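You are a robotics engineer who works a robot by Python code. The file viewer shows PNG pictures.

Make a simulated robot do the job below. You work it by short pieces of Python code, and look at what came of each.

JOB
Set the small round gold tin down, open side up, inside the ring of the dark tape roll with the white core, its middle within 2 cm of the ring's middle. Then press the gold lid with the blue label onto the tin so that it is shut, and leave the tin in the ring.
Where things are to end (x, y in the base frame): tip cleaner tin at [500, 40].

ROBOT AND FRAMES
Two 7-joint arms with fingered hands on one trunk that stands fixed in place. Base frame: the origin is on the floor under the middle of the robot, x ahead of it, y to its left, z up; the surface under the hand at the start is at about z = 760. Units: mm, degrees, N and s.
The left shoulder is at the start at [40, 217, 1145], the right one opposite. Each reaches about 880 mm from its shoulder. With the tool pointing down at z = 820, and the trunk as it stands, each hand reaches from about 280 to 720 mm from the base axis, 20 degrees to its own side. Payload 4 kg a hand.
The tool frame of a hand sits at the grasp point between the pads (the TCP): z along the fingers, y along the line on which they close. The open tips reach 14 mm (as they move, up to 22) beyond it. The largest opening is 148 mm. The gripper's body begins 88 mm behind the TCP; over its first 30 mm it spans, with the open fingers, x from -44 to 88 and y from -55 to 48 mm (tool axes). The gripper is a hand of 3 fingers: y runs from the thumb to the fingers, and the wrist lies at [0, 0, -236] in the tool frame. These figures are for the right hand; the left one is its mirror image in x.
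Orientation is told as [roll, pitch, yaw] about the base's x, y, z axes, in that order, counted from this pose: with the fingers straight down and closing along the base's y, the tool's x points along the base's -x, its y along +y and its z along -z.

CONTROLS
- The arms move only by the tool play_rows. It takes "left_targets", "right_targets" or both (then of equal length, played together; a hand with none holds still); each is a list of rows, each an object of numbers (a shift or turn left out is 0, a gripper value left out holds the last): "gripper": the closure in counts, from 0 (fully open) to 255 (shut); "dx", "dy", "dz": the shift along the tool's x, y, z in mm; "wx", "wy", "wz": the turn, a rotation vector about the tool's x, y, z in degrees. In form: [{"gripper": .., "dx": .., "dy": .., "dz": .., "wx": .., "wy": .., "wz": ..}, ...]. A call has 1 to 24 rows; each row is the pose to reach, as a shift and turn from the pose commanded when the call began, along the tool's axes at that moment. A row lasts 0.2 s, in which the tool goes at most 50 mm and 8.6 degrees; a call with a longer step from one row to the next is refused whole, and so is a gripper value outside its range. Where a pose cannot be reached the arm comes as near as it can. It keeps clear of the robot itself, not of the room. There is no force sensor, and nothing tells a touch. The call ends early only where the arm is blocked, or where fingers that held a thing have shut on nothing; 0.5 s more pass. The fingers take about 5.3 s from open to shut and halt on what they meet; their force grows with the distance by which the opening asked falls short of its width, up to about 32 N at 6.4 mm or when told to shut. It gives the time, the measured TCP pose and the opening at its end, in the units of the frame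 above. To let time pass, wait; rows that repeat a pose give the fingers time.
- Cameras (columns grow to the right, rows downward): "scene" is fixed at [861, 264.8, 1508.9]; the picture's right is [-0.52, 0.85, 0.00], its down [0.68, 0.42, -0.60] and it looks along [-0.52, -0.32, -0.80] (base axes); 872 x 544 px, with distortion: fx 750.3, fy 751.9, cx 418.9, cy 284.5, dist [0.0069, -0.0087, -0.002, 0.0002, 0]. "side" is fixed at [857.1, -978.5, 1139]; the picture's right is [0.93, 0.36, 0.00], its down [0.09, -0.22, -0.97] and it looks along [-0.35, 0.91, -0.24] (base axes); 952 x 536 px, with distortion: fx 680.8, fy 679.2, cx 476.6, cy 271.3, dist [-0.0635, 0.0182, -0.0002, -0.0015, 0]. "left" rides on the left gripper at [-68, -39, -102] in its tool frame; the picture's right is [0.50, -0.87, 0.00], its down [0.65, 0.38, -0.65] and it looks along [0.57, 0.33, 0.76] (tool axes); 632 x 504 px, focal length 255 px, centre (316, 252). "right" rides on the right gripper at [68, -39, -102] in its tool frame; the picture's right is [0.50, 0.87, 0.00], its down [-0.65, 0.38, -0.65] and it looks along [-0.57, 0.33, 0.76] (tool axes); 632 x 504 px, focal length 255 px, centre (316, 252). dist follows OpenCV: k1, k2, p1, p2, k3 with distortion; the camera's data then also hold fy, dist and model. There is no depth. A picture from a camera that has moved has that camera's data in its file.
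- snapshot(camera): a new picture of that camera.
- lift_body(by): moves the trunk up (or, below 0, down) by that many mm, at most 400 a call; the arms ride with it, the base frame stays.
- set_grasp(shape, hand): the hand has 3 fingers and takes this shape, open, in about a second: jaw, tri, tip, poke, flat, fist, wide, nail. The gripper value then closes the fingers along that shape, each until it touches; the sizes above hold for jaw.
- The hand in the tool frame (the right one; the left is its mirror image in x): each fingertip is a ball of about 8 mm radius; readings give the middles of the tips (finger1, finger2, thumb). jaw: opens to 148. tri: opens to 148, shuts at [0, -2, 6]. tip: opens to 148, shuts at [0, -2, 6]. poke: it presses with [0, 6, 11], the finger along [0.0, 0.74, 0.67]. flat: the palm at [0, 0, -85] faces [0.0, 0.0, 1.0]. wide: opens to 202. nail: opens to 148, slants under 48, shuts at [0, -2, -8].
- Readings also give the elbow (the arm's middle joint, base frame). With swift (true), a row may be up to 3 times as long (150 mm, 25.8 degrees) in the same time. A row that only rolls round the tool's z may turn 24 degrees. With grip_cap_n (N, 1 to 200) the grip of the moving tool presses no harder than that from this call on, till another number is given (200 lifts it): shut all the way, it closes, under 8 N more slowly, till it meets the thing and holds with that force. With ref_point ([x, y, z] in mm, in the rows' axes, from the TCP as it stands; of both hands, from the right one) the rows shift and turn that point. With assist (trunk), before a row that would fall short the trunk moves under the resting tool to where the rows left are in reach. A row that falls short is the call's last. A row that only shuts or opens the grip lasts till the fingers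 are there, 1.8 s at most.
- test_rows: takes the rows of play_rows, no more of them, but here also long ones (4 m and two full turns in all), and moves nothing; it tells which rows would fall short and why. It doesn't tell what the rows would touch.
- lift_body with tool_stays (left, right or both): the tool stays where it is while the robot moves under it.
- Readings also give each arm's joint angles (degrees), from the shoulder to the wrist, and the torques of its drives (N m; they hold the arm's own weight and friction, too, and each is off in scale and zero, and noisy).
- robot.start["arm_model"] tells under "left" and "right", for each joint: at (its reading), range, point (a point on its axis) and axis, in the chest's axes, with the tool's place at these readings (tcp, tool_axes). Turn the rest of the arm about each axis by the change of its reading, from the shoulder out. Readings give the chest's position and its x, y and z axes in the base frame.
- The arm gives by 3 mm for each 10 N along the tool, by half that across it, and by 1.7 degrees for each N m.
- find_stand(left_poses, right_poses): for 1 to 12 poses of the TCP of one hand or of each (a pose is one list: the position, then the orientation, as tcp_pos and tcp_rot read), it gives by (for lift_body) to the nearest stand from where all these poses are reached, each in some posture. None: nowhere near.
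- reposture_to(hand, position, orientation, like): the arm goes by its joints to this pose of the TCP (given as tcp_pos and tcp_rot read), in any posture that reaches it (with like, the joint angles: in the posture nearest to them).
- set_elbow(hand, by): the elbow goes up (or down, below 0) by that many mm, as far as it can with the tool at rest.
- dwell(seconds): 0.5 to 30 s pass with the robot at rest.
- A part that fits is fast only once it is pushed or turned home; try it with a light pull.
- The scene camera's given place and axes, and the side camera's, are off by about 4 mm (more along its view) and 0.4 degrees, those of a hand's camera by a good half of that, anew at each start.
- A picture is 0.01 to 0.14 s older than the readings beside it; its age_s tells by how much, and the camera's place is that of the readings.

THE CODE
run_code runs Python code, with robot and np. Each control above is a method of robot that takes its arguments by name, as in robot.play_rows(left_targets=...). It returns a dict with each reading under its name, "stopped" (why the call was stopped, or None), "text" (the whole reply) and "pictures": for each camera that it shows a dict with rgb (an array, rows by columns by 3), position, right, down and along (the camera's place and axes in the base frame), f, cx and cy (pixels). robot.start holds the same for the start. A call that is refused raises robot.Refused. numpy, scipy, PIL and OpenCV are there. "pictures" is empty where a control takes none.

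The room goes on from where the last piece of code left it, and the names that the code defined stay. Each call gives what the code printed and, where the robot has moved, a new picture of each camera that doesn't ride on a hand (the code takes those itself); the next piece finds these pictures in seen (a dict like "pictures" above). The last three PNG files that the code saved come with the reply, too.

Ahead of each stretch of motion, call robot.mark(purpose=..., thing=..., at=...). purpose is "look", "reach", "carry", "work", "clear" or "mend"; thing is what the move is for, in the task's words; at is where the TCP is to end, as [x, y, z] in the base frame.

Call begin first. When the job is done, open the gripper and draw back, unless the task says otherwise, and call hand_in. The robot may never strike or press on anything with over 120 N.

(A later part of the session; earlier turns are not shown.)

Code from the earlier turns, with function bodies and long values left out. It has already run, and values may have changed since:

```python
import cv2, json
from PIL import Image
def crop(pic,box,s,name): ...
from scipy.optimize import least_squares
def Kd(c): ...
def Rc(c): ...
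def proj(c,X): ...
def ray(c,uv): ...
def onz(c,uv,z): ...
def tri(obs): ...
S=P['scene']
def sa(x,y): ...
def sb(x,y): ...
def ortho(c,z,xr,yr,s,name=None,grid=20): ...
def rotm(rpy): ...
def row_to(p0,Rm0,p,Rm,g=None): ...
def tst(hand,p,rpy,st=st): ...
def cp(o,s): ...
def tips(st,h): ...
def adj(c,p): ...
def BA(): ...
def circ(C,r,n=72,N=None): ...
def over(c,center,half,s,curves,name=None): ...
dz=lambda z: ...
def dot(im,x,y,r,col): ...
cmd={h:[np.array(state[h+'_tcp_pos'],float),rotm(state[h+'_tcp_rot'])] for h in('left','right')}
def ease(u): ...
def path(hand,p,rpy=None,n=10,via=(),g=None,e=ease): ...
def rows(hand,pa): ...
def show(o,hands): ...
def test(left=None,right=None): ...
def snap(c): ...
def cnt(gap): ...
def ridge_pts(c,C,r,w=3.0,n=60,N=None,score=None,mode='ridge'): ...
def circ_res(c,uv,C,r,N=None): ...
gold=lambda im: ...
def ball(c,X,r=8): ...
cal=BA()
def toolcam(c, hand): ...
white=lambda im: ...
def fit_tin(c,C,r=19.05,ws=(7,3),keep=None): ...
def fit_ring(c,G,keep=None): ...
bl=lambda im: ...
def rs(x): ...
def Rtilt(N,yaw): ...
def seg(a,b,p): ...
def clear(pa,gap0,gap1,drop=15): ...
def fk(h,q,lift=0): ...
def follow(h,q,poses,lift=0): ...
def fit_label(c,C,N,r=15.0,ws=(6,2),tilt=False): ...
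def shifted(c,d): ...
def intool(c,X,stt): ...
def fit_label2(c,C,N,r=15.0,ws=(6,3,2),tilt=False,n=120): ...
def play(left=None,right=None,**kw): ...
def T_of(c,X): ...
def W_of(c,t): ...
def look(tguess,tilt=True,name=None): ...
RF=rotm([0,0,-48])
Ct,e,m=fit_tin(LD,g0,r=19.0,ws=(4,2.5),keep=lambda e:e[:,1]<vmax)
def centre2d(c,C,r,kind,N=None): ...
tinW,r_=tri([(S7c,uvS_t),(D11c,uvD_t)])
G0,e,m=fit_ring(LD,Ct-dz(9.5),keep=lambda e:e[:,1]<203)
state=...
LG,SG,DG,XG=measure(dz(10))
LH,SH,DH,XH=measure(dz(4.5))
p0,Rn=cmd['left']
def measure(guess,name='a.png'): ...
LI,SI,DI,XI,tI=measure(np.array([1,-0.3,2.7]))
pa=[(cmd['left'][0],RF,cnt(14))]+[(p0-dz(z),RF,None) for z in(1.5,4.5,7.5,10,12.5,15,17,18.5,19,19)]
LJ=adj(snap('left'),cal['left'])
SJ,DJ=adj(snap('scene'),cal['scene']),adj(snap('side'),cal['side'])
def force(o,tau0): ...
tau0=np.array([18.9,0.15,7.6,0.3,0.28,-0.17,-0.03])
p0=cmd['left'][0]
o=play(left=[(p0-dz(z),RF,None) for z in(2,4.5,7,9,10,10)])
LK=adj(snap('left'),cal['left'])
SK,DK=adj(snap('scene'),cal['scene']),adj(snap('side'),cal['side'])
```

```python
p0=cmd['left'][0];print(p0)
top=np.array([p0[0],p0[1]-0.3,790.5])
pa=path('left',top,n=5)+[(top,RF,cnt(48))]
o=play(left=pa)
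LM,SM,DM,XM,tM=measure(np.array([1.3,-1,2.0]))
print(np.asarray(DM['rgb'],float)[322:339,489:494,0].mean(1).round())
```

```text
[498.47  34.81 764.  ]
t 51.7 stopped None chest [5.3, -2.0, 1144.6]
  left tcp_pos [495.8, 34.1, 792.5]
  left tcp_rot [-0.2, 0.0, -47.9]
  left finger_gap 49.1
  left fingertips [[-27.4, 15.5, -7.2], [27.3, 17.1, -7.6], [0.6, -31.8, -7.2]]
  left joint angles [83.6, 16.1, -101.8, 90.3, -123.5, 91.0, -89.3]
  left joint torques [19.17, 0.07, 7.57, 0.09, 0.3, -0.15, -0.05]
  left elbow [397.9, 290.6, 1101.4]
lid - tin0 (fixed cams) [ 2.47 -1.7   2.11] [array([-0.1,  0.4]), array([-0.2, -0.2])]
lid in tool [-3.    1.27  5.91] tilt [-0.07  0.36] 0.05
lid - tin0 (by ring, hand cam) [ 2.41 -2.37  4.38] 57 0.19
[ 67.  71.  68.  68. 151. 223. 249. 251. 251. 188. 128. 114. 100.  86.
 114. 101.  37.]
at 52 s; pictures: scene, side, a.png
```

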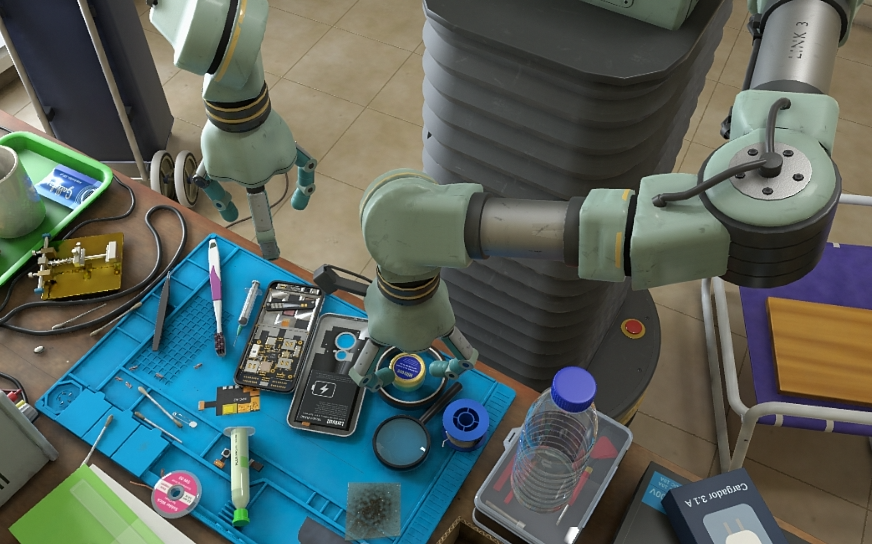

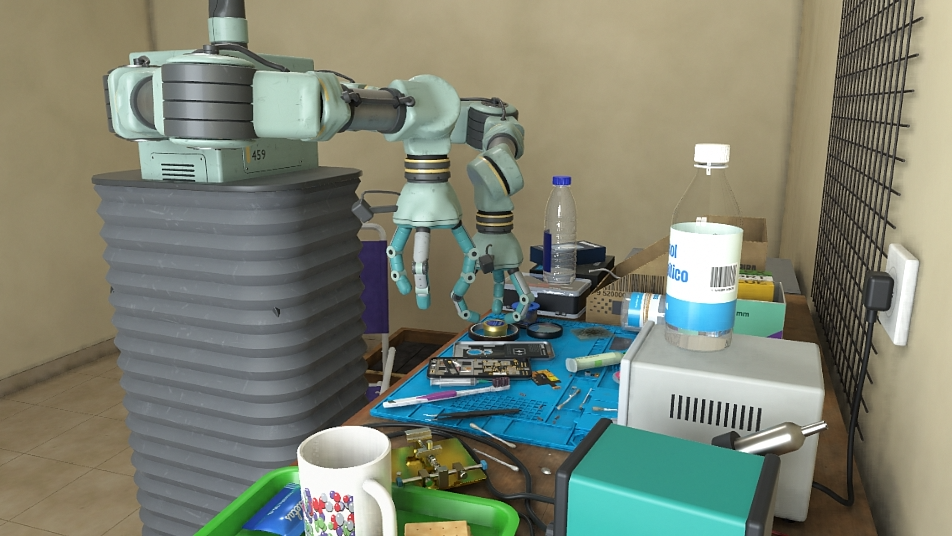

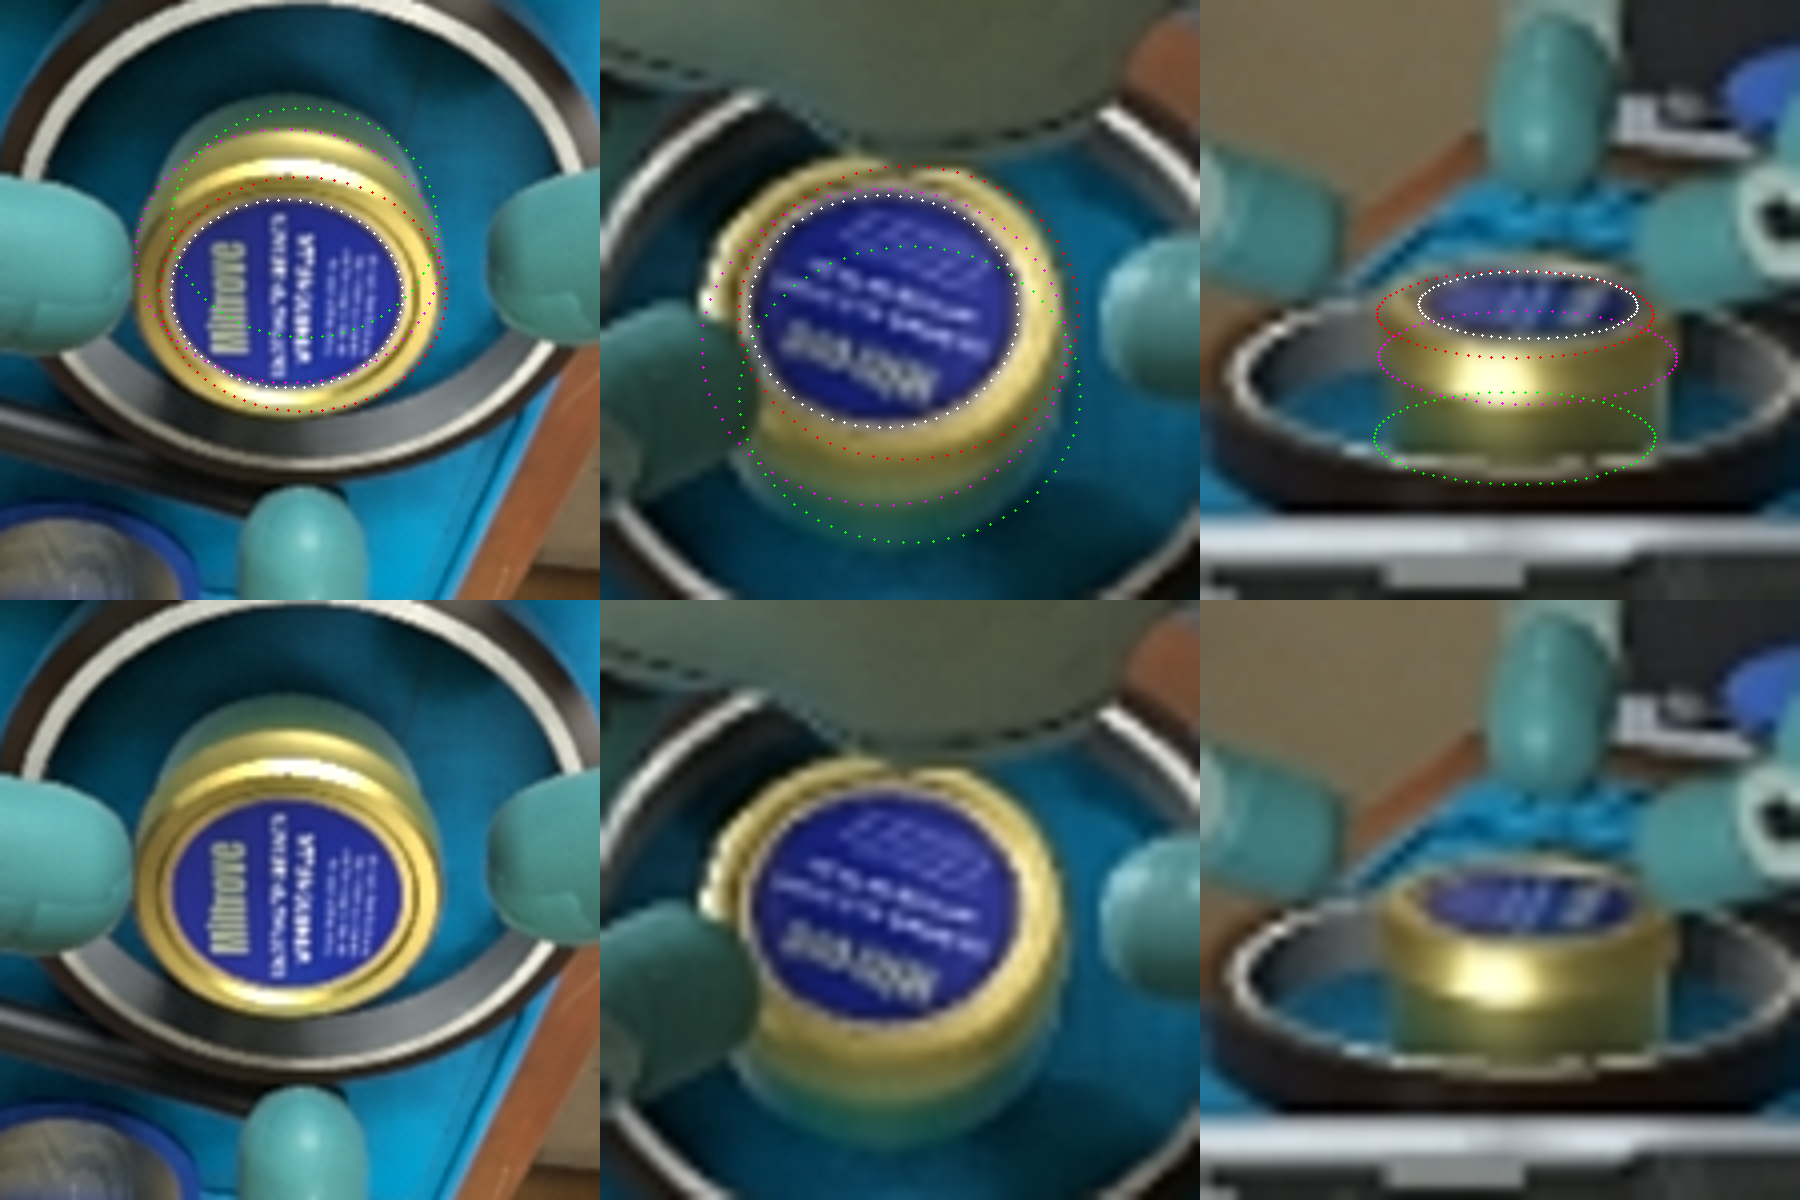

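```python
pg=np.array([500.0,33.8,776.3])
robot.mark(purpose='work',thing='gold lid with the blue label',at=[500.0,33.8,782.3])
pa=path('left',pg,n=4,via=[[500,33.8,787]])
o=play(left=pa+[(pg,RF,255)],grip_cap_n=5)
LN,SN,DN,XN,tN=measure(np.array([2.4,-1.7,2.0]),name='a.png')
```

```text
t 54.0 stopped None chest [5.4, -2.0, 1144.6]
  left tcp_pos [500.7, 32.4, 777.3]
  left tcp_rot [-0.2, 0.0, -47.9]
  left finger_gap 36.6
  left fingertips [[-22.2, 12.3, -7.3], [23.0, 12.1, -8.2], [-1.0, -26.9, -8.0]]
  left joint angles [82.2, 15.3, -102.3, 88.2, -123.9, 89.8, -89.8]
  left joint torques [19.17, 0.09, 7.63, 0.66, 0.26, -0.15, 0.0]
  left elbow [393.8, 285.8, 1091.0]
lid - tin0 (fixed cams) [ 3.38 -2.45  3.5 ] [array([-0. ,  0.1]), array([-0.1, -0.1])]
lid in tool [ 0.11 -0.54 -8.19] tilt [0.11 0.35] 0.06
lid - tin0 (by ring, hand cam) [ 2.99 -3.36  4.25] 40 0.05
at 54 s; pictures: scene, side, a.png
```

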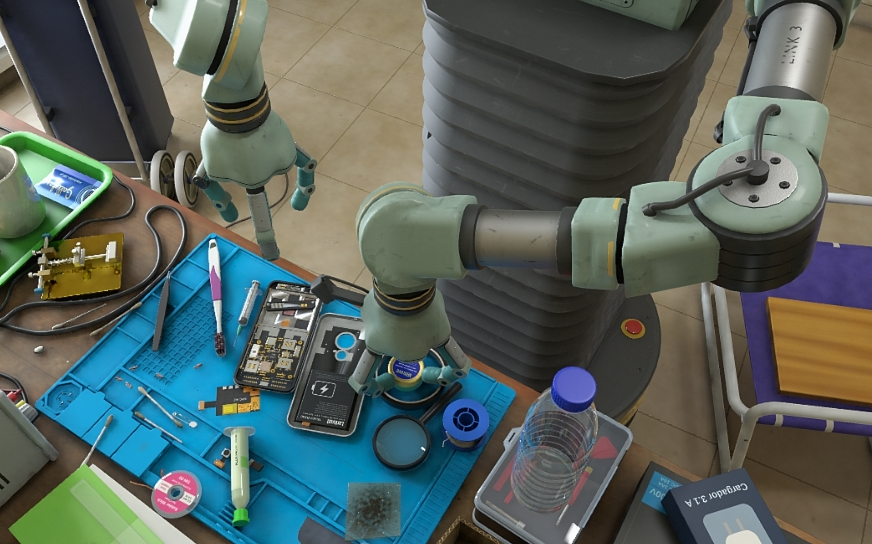

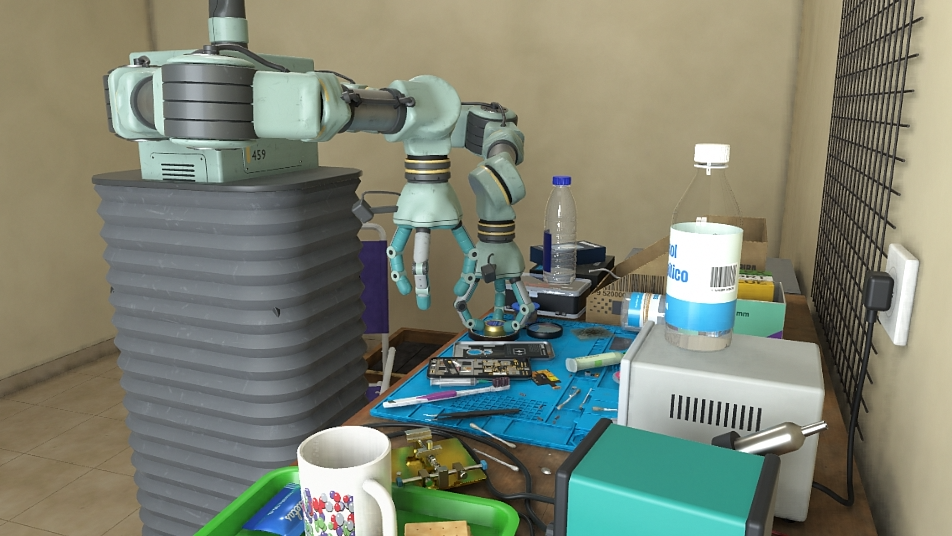

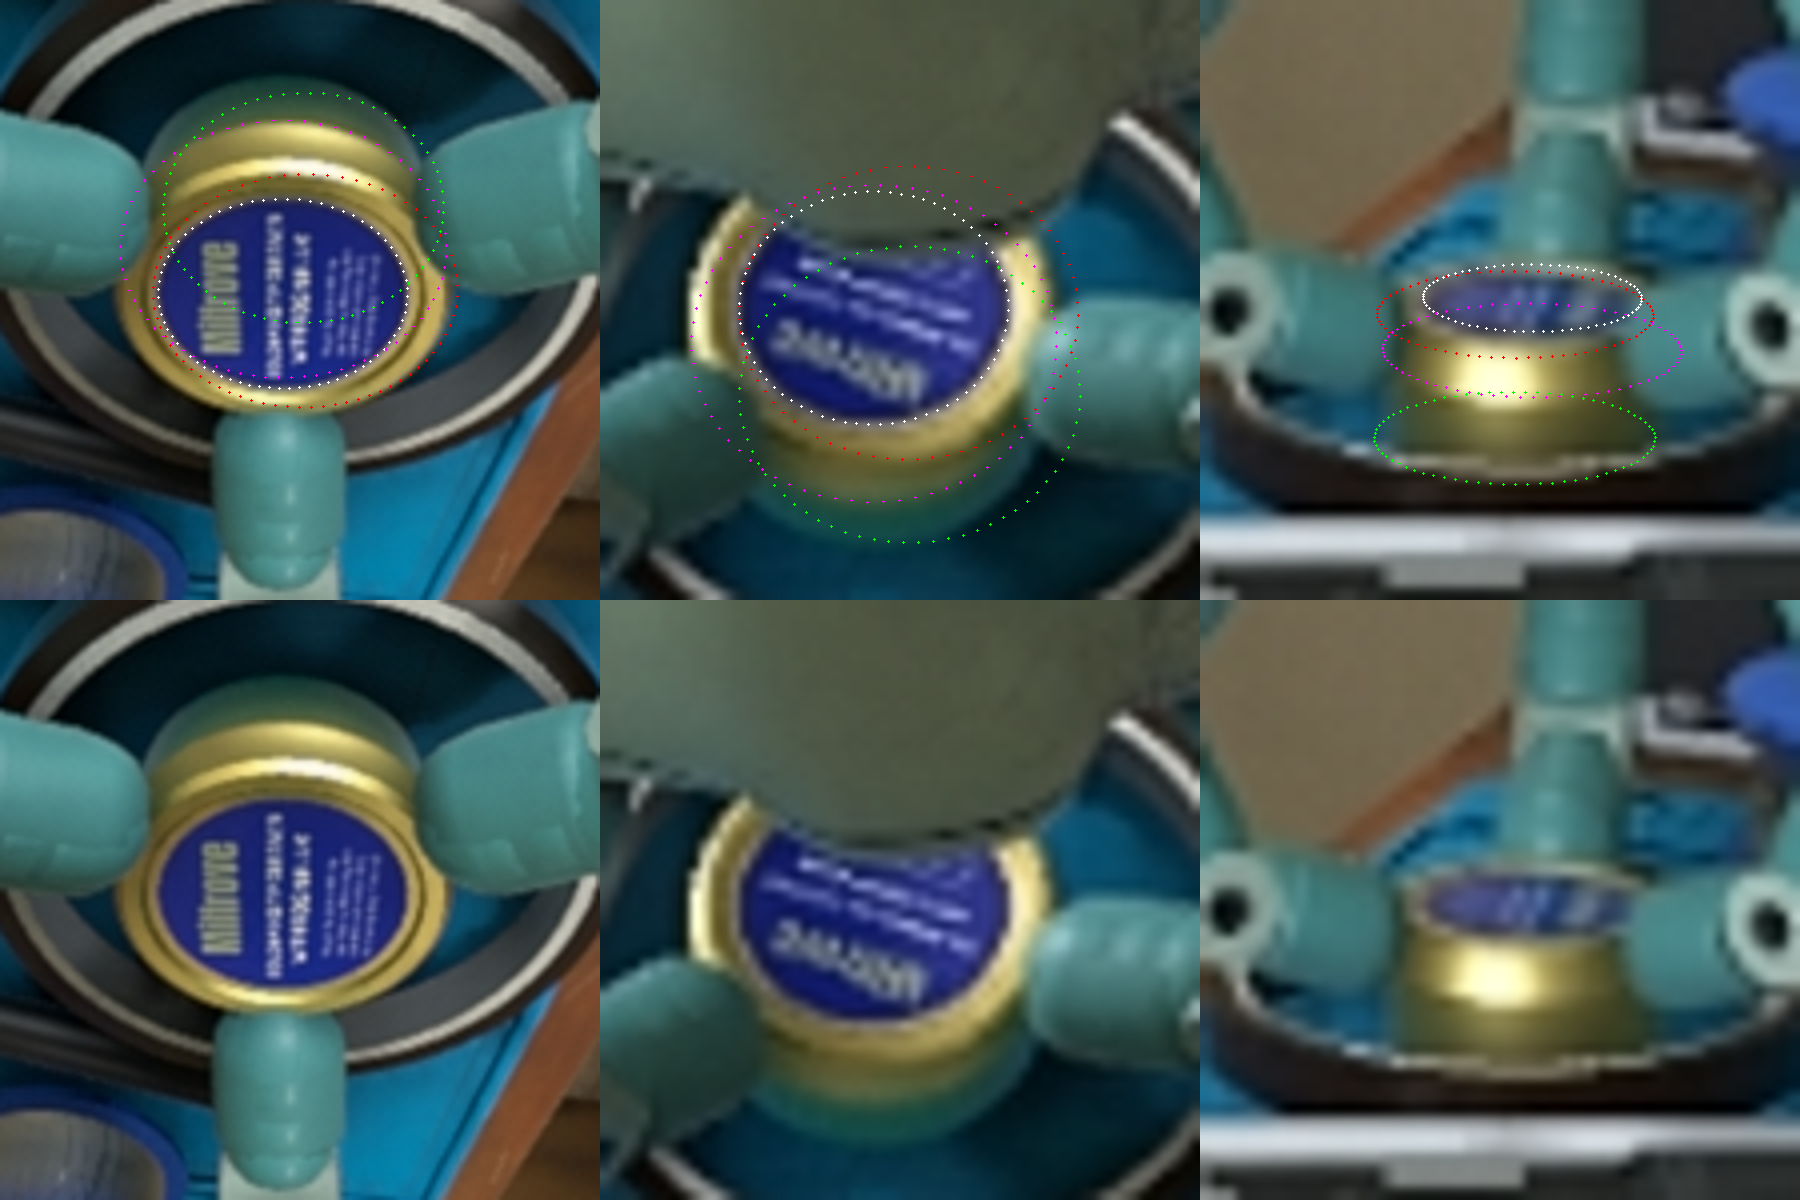

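```python
o=play(left=path('left',pg+dz(6),n=3))
LO,SO,DO,XO,tO=measure(np.array([3,-2.4,7.5]),name='b.png')
Image.fromarray(np.vstack([np.hstack([cv2.resize(a['rgb'][160:310,240:390],(600,600),interpolation=cv2.INTER_CUBIC),over(b,tinW,30,10,[]),over(c,tinW,25,12,[])]) for a,b,c in((LN,SN,DN),(LO,SO,DO))])).save('a.png')
```

```text
t 55.0 stopped None chest [5.3, -2.0, 1144.6]
  left tcp_pos [500.0, 32.9, 785.1]
  left tcp_rot [-0.2, 0.0, -47.9]
  left finger_gap 36.6
  left fingertips [[-22.2, 12.3, -7.3], [23.0, 12.1, -8.2], [-1.0, -26.9, -8.0]]
  left joint angles [82.9, 15.5, -102.1, 88.9, -123.5, 90.3, -89.6]
  left joint torques [19.78, -0.07, 7.76, 0.13, 0.33, -0.08, -0.09]
  left elbow [394.1, 285.1, 1090.9]
lid - tin0 (fixed cams) [ 2.47 -2.4   9.5 ] [array([-0.2,  0.4]), array([-0.2, -0.2])]
lid in tool [ 0.12 -0.5  -8.08] tilt [0.37 0.21] 0.06
lid - tin0 (by ring, hand cam) [ 1.86 -3.2  10.95] 45 0.11
at 55 s; pictures: scene, side, b.png, a.png
```

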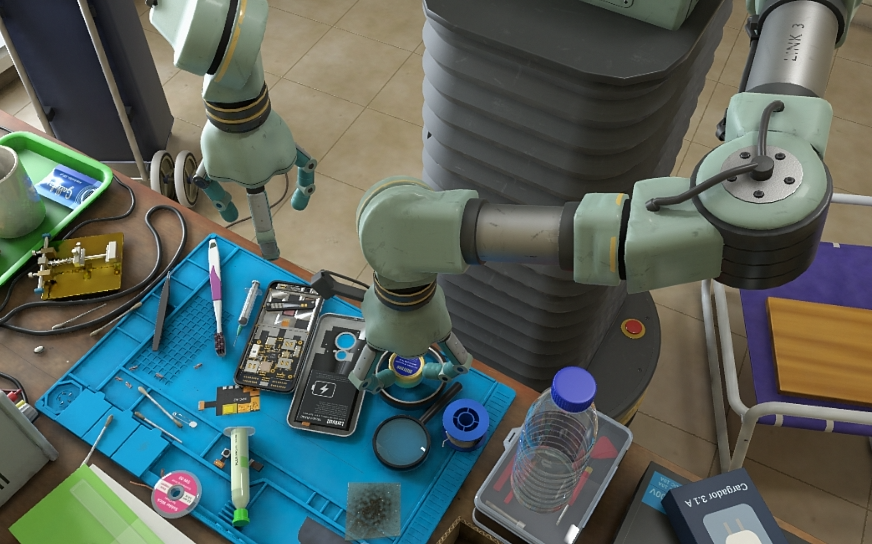

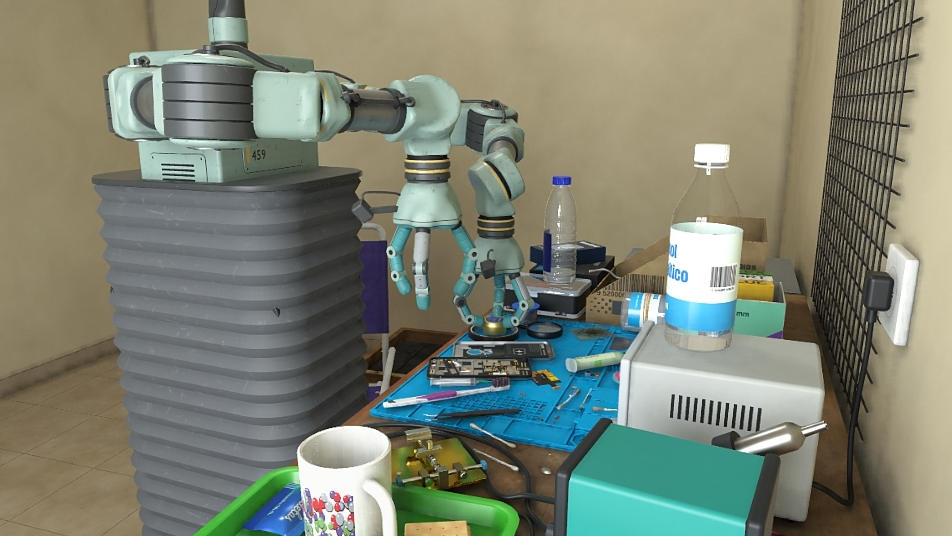

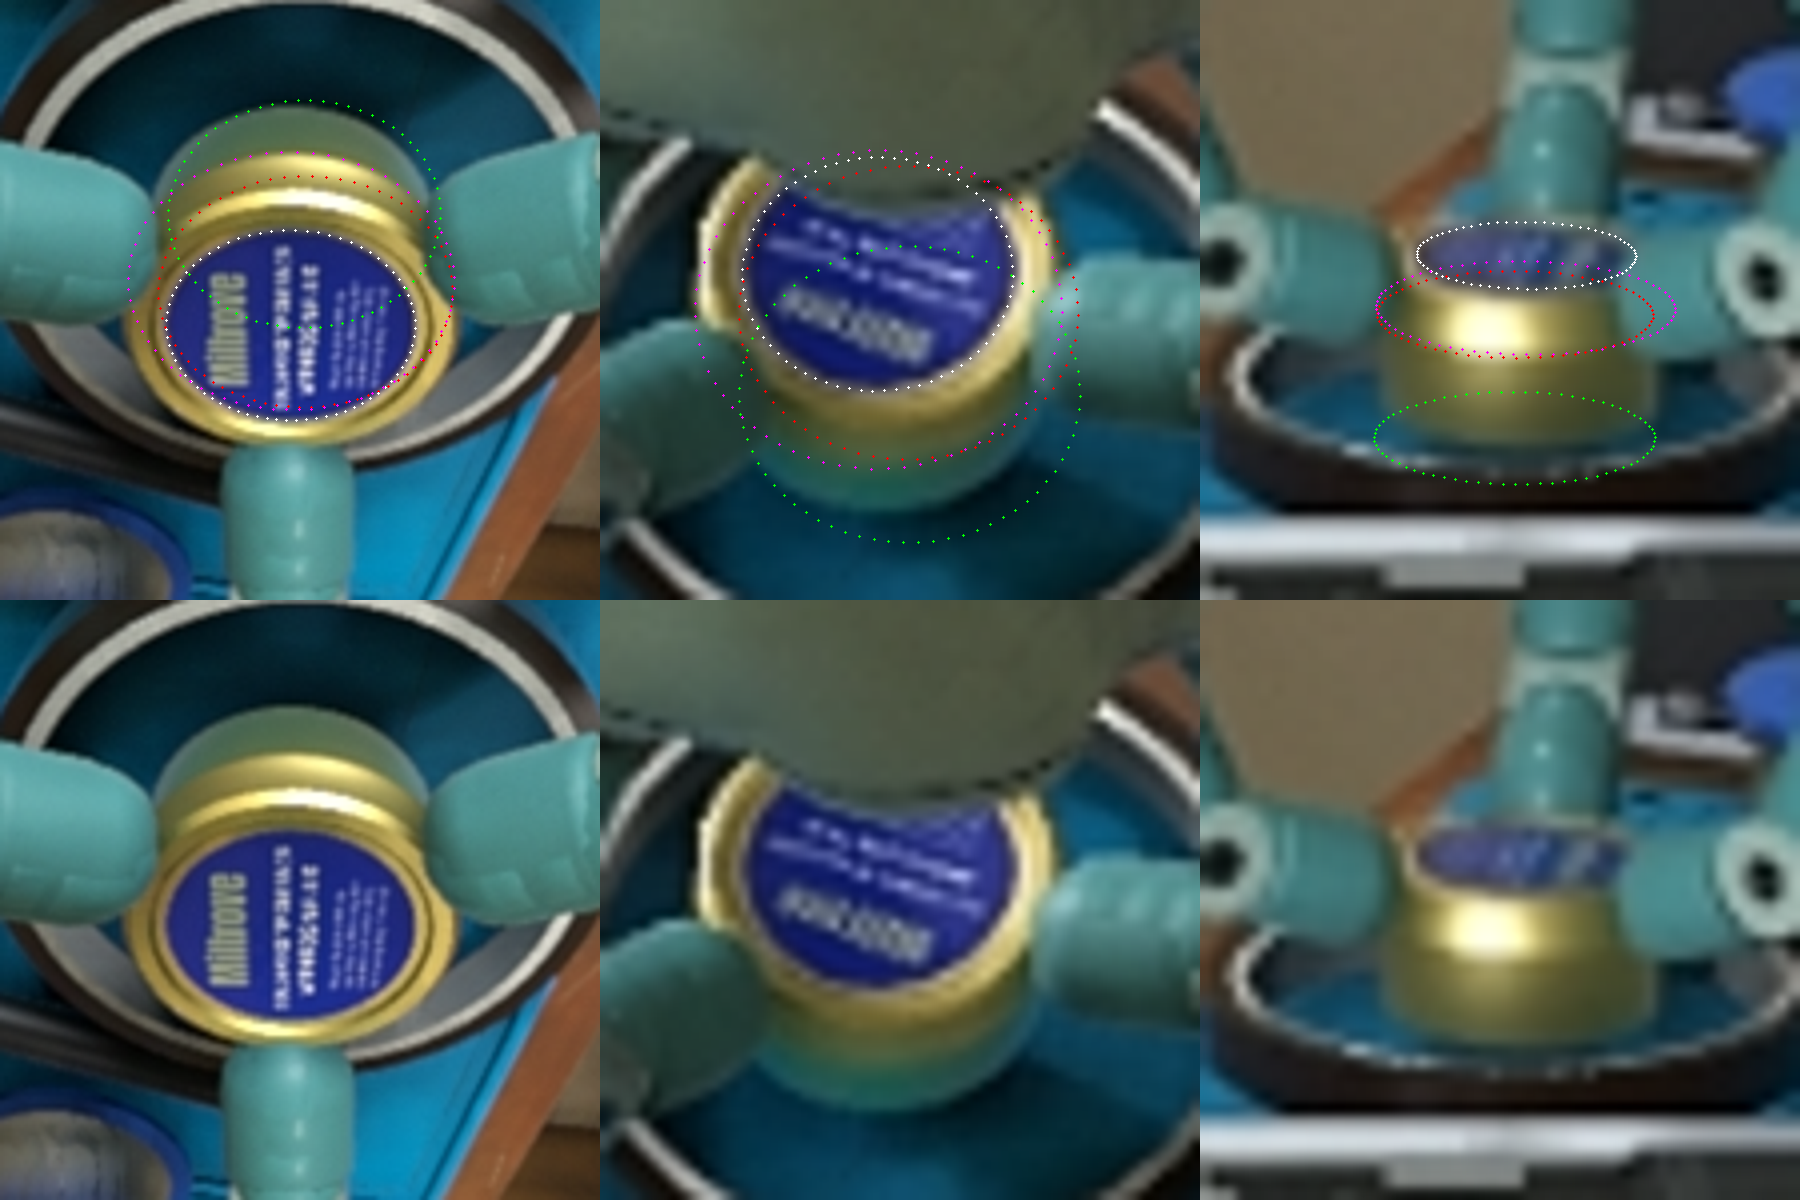

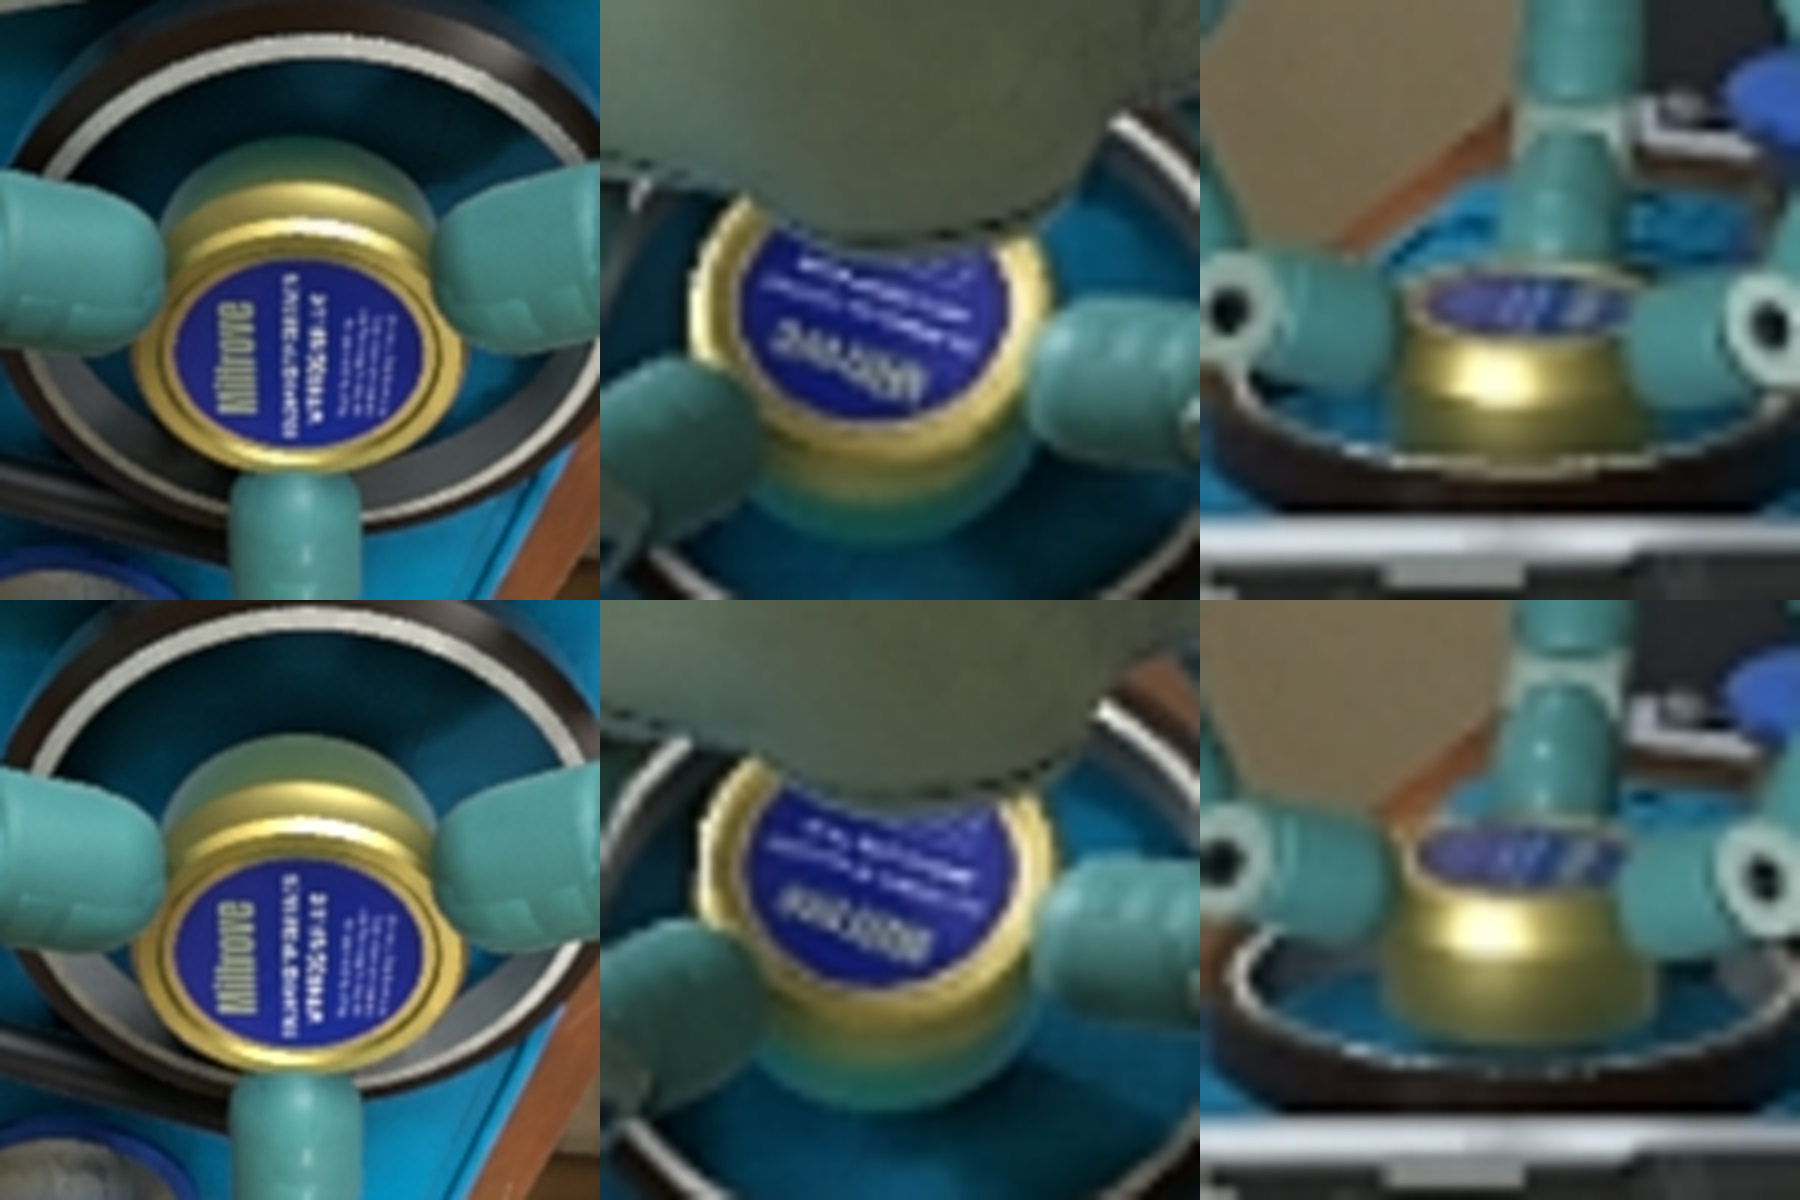

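```python
pd=np.array([498.3,36.6,775.8])
robot.mark(purpose='carry',thing='small round gold tin',at=[float(v) for v in pd])
o=play(left=path('left',pd,n=4,via=[[498.3,36.6,781]]))
end=[455,70,900]
robot.mark(purpose='clear',thing='small round gold tin',at=end)
pa=[(pd,RF,cnt(49))]+path('left',end,n=10,via=[pd+dz(35),pd+dz(95)])
if test(left=pa):
    o=play(left=pa)
    Sx,Dx=adj(snap('scene'),cal['scene']),adj(snap('side'),cal['side'])
    g=np.array([1,0.3,2.3])
    X,r_=tri([(Sx,centre2d(Sx,tinW+g,15,'lid')),(Dx,centre2d(Dx,tinW+g,15,'lid'))])
    e=ridge_pts(Sx,[496.6,35.5,772.5],38.5,2.5,n=90,score=white)
    oo=least_squares(lambda x:circ_res(Sx,e,[x[0],x[1],773],x[2]),[497,36,38.5],loss='cauchy',f_scale=.3)
    print('lid',X,'ring',oo.x,'off',np.hypot(*(X[:2]-oo.x[:2])))
    Image.fromarray(np.hstack([over(Sx,tinW,50,7,[]),over(Dx,tinW,35,10,[])])).save('a.png')
    d=np.abs(Sx['rgb'].astype(int)-S['rgb'].astype(int)).clip(0,85)*3
    Image.fromarray(d.astype(np.uint8)).save('b.png')
```

```text
t 56.1 stopped None chest [5.3, -2.0, 1144.6]
  left tcp_pos [497.5, 35.9, 776.8]
  left tcp_rot [-0.2, 0.0, -47.9]
  left finger_gap 36.7
  left fingertips [[-22.2, 12.3, -7.3], [23.0, 12.1, -8.2], [-1.0, -26.9, -8.0]]
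  left joint angles [82.2, 16.0, -102.4, 89.2, -124.0, 89.6, -89.3]
  left joint torques [18.76, -0.13, 7.4, 0.0, 0.25, -0.27, -0.08]
  left elbow [394.1, 288.6, 1090.1]
every row is in reach
left fingertips at the last pose, as now bent (base frame): [[479.0, 62.0, 909.0], [449.0, 96.0, 909.0], [434.0, 52.0, 909.0]]
t 59.5 stopped None chest [5.4, -0.4, 1147.6]
  left tcp_pos [456.2, 70.2, 901.4]
  left tcp_rot [-0.2, 0.0, -48.0]
  left finger_gap 48.8
  left fingertips [[-27.8, 16.4, -7.5], [28.0, 16.2, -7.6], [0.0, -31.9, -7.9]]
  left joint angles [94.2, 24.5, -97.3, 107.2, -119.1, 100.3, -86.6]
  left joint torques [18.27, 0.69, 7.74, -0.16, 0.38, -0.07, 0.01]
  left elbow [382.6, 340.2, 1167.6]
lid [495.78  36.43 784.41] ring [494.89  36.    38.49] off 0.9869539698184643
at 59 s; pictures: scene, side, a.png, b.png
```

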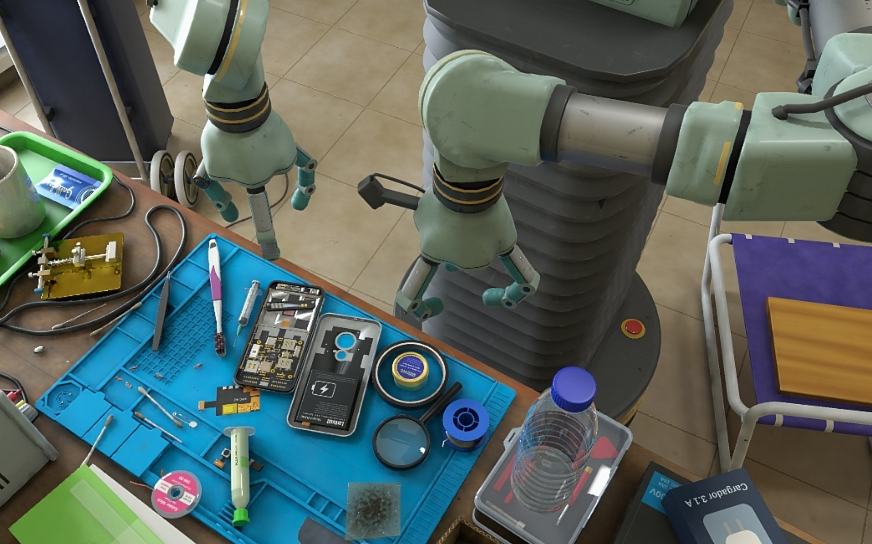

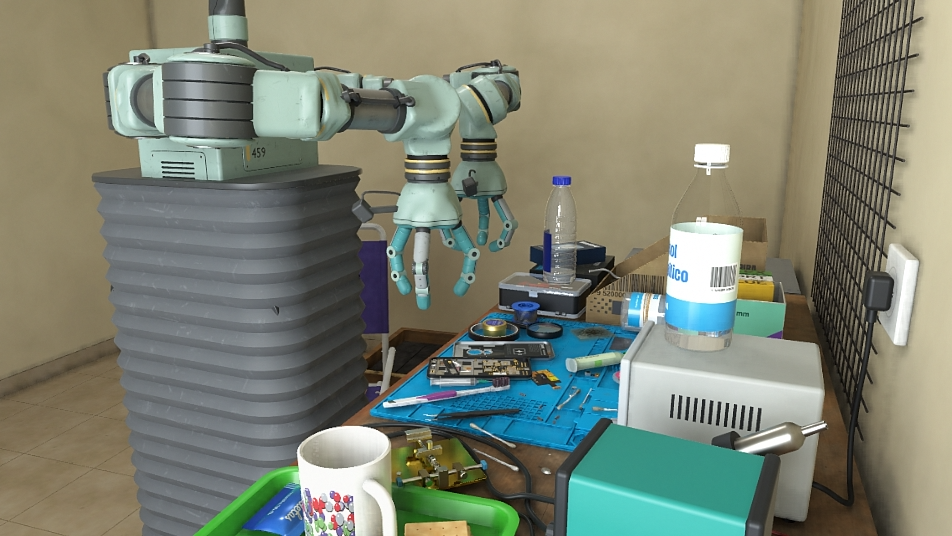

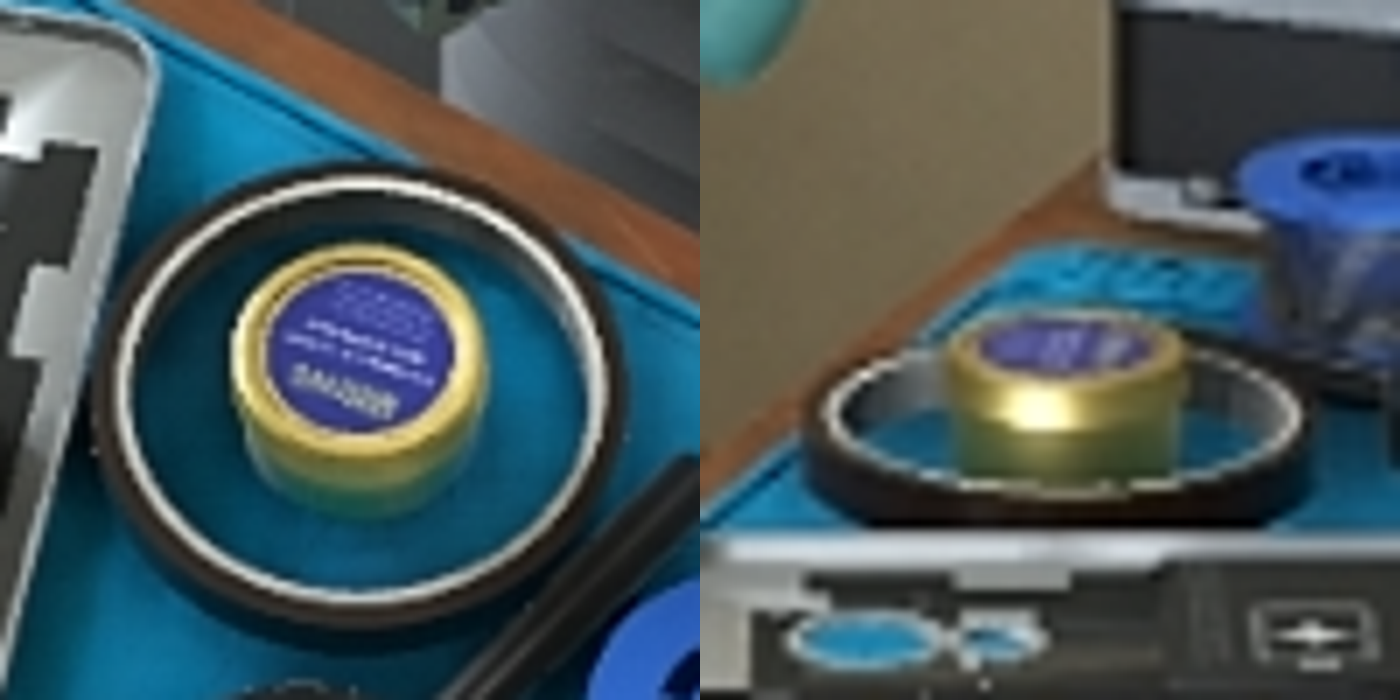

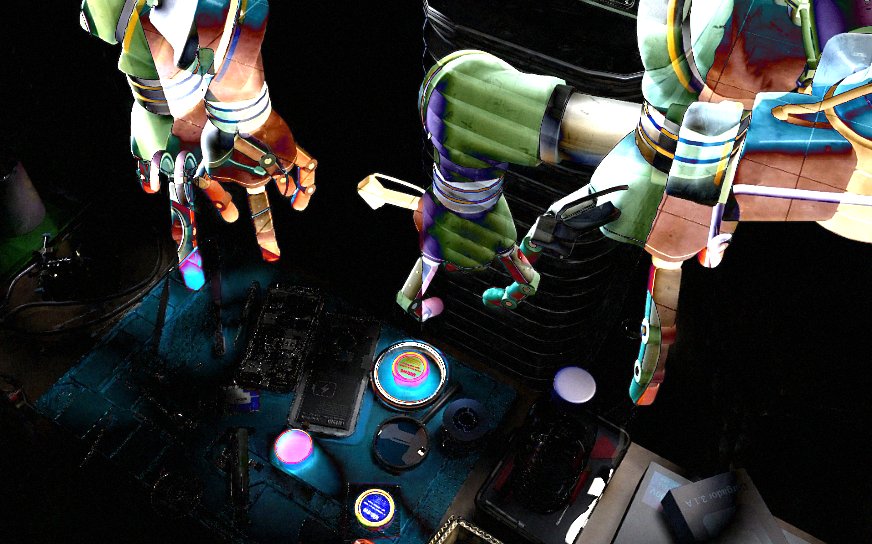

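Request:
hand_in()

```text
Handed in.
```

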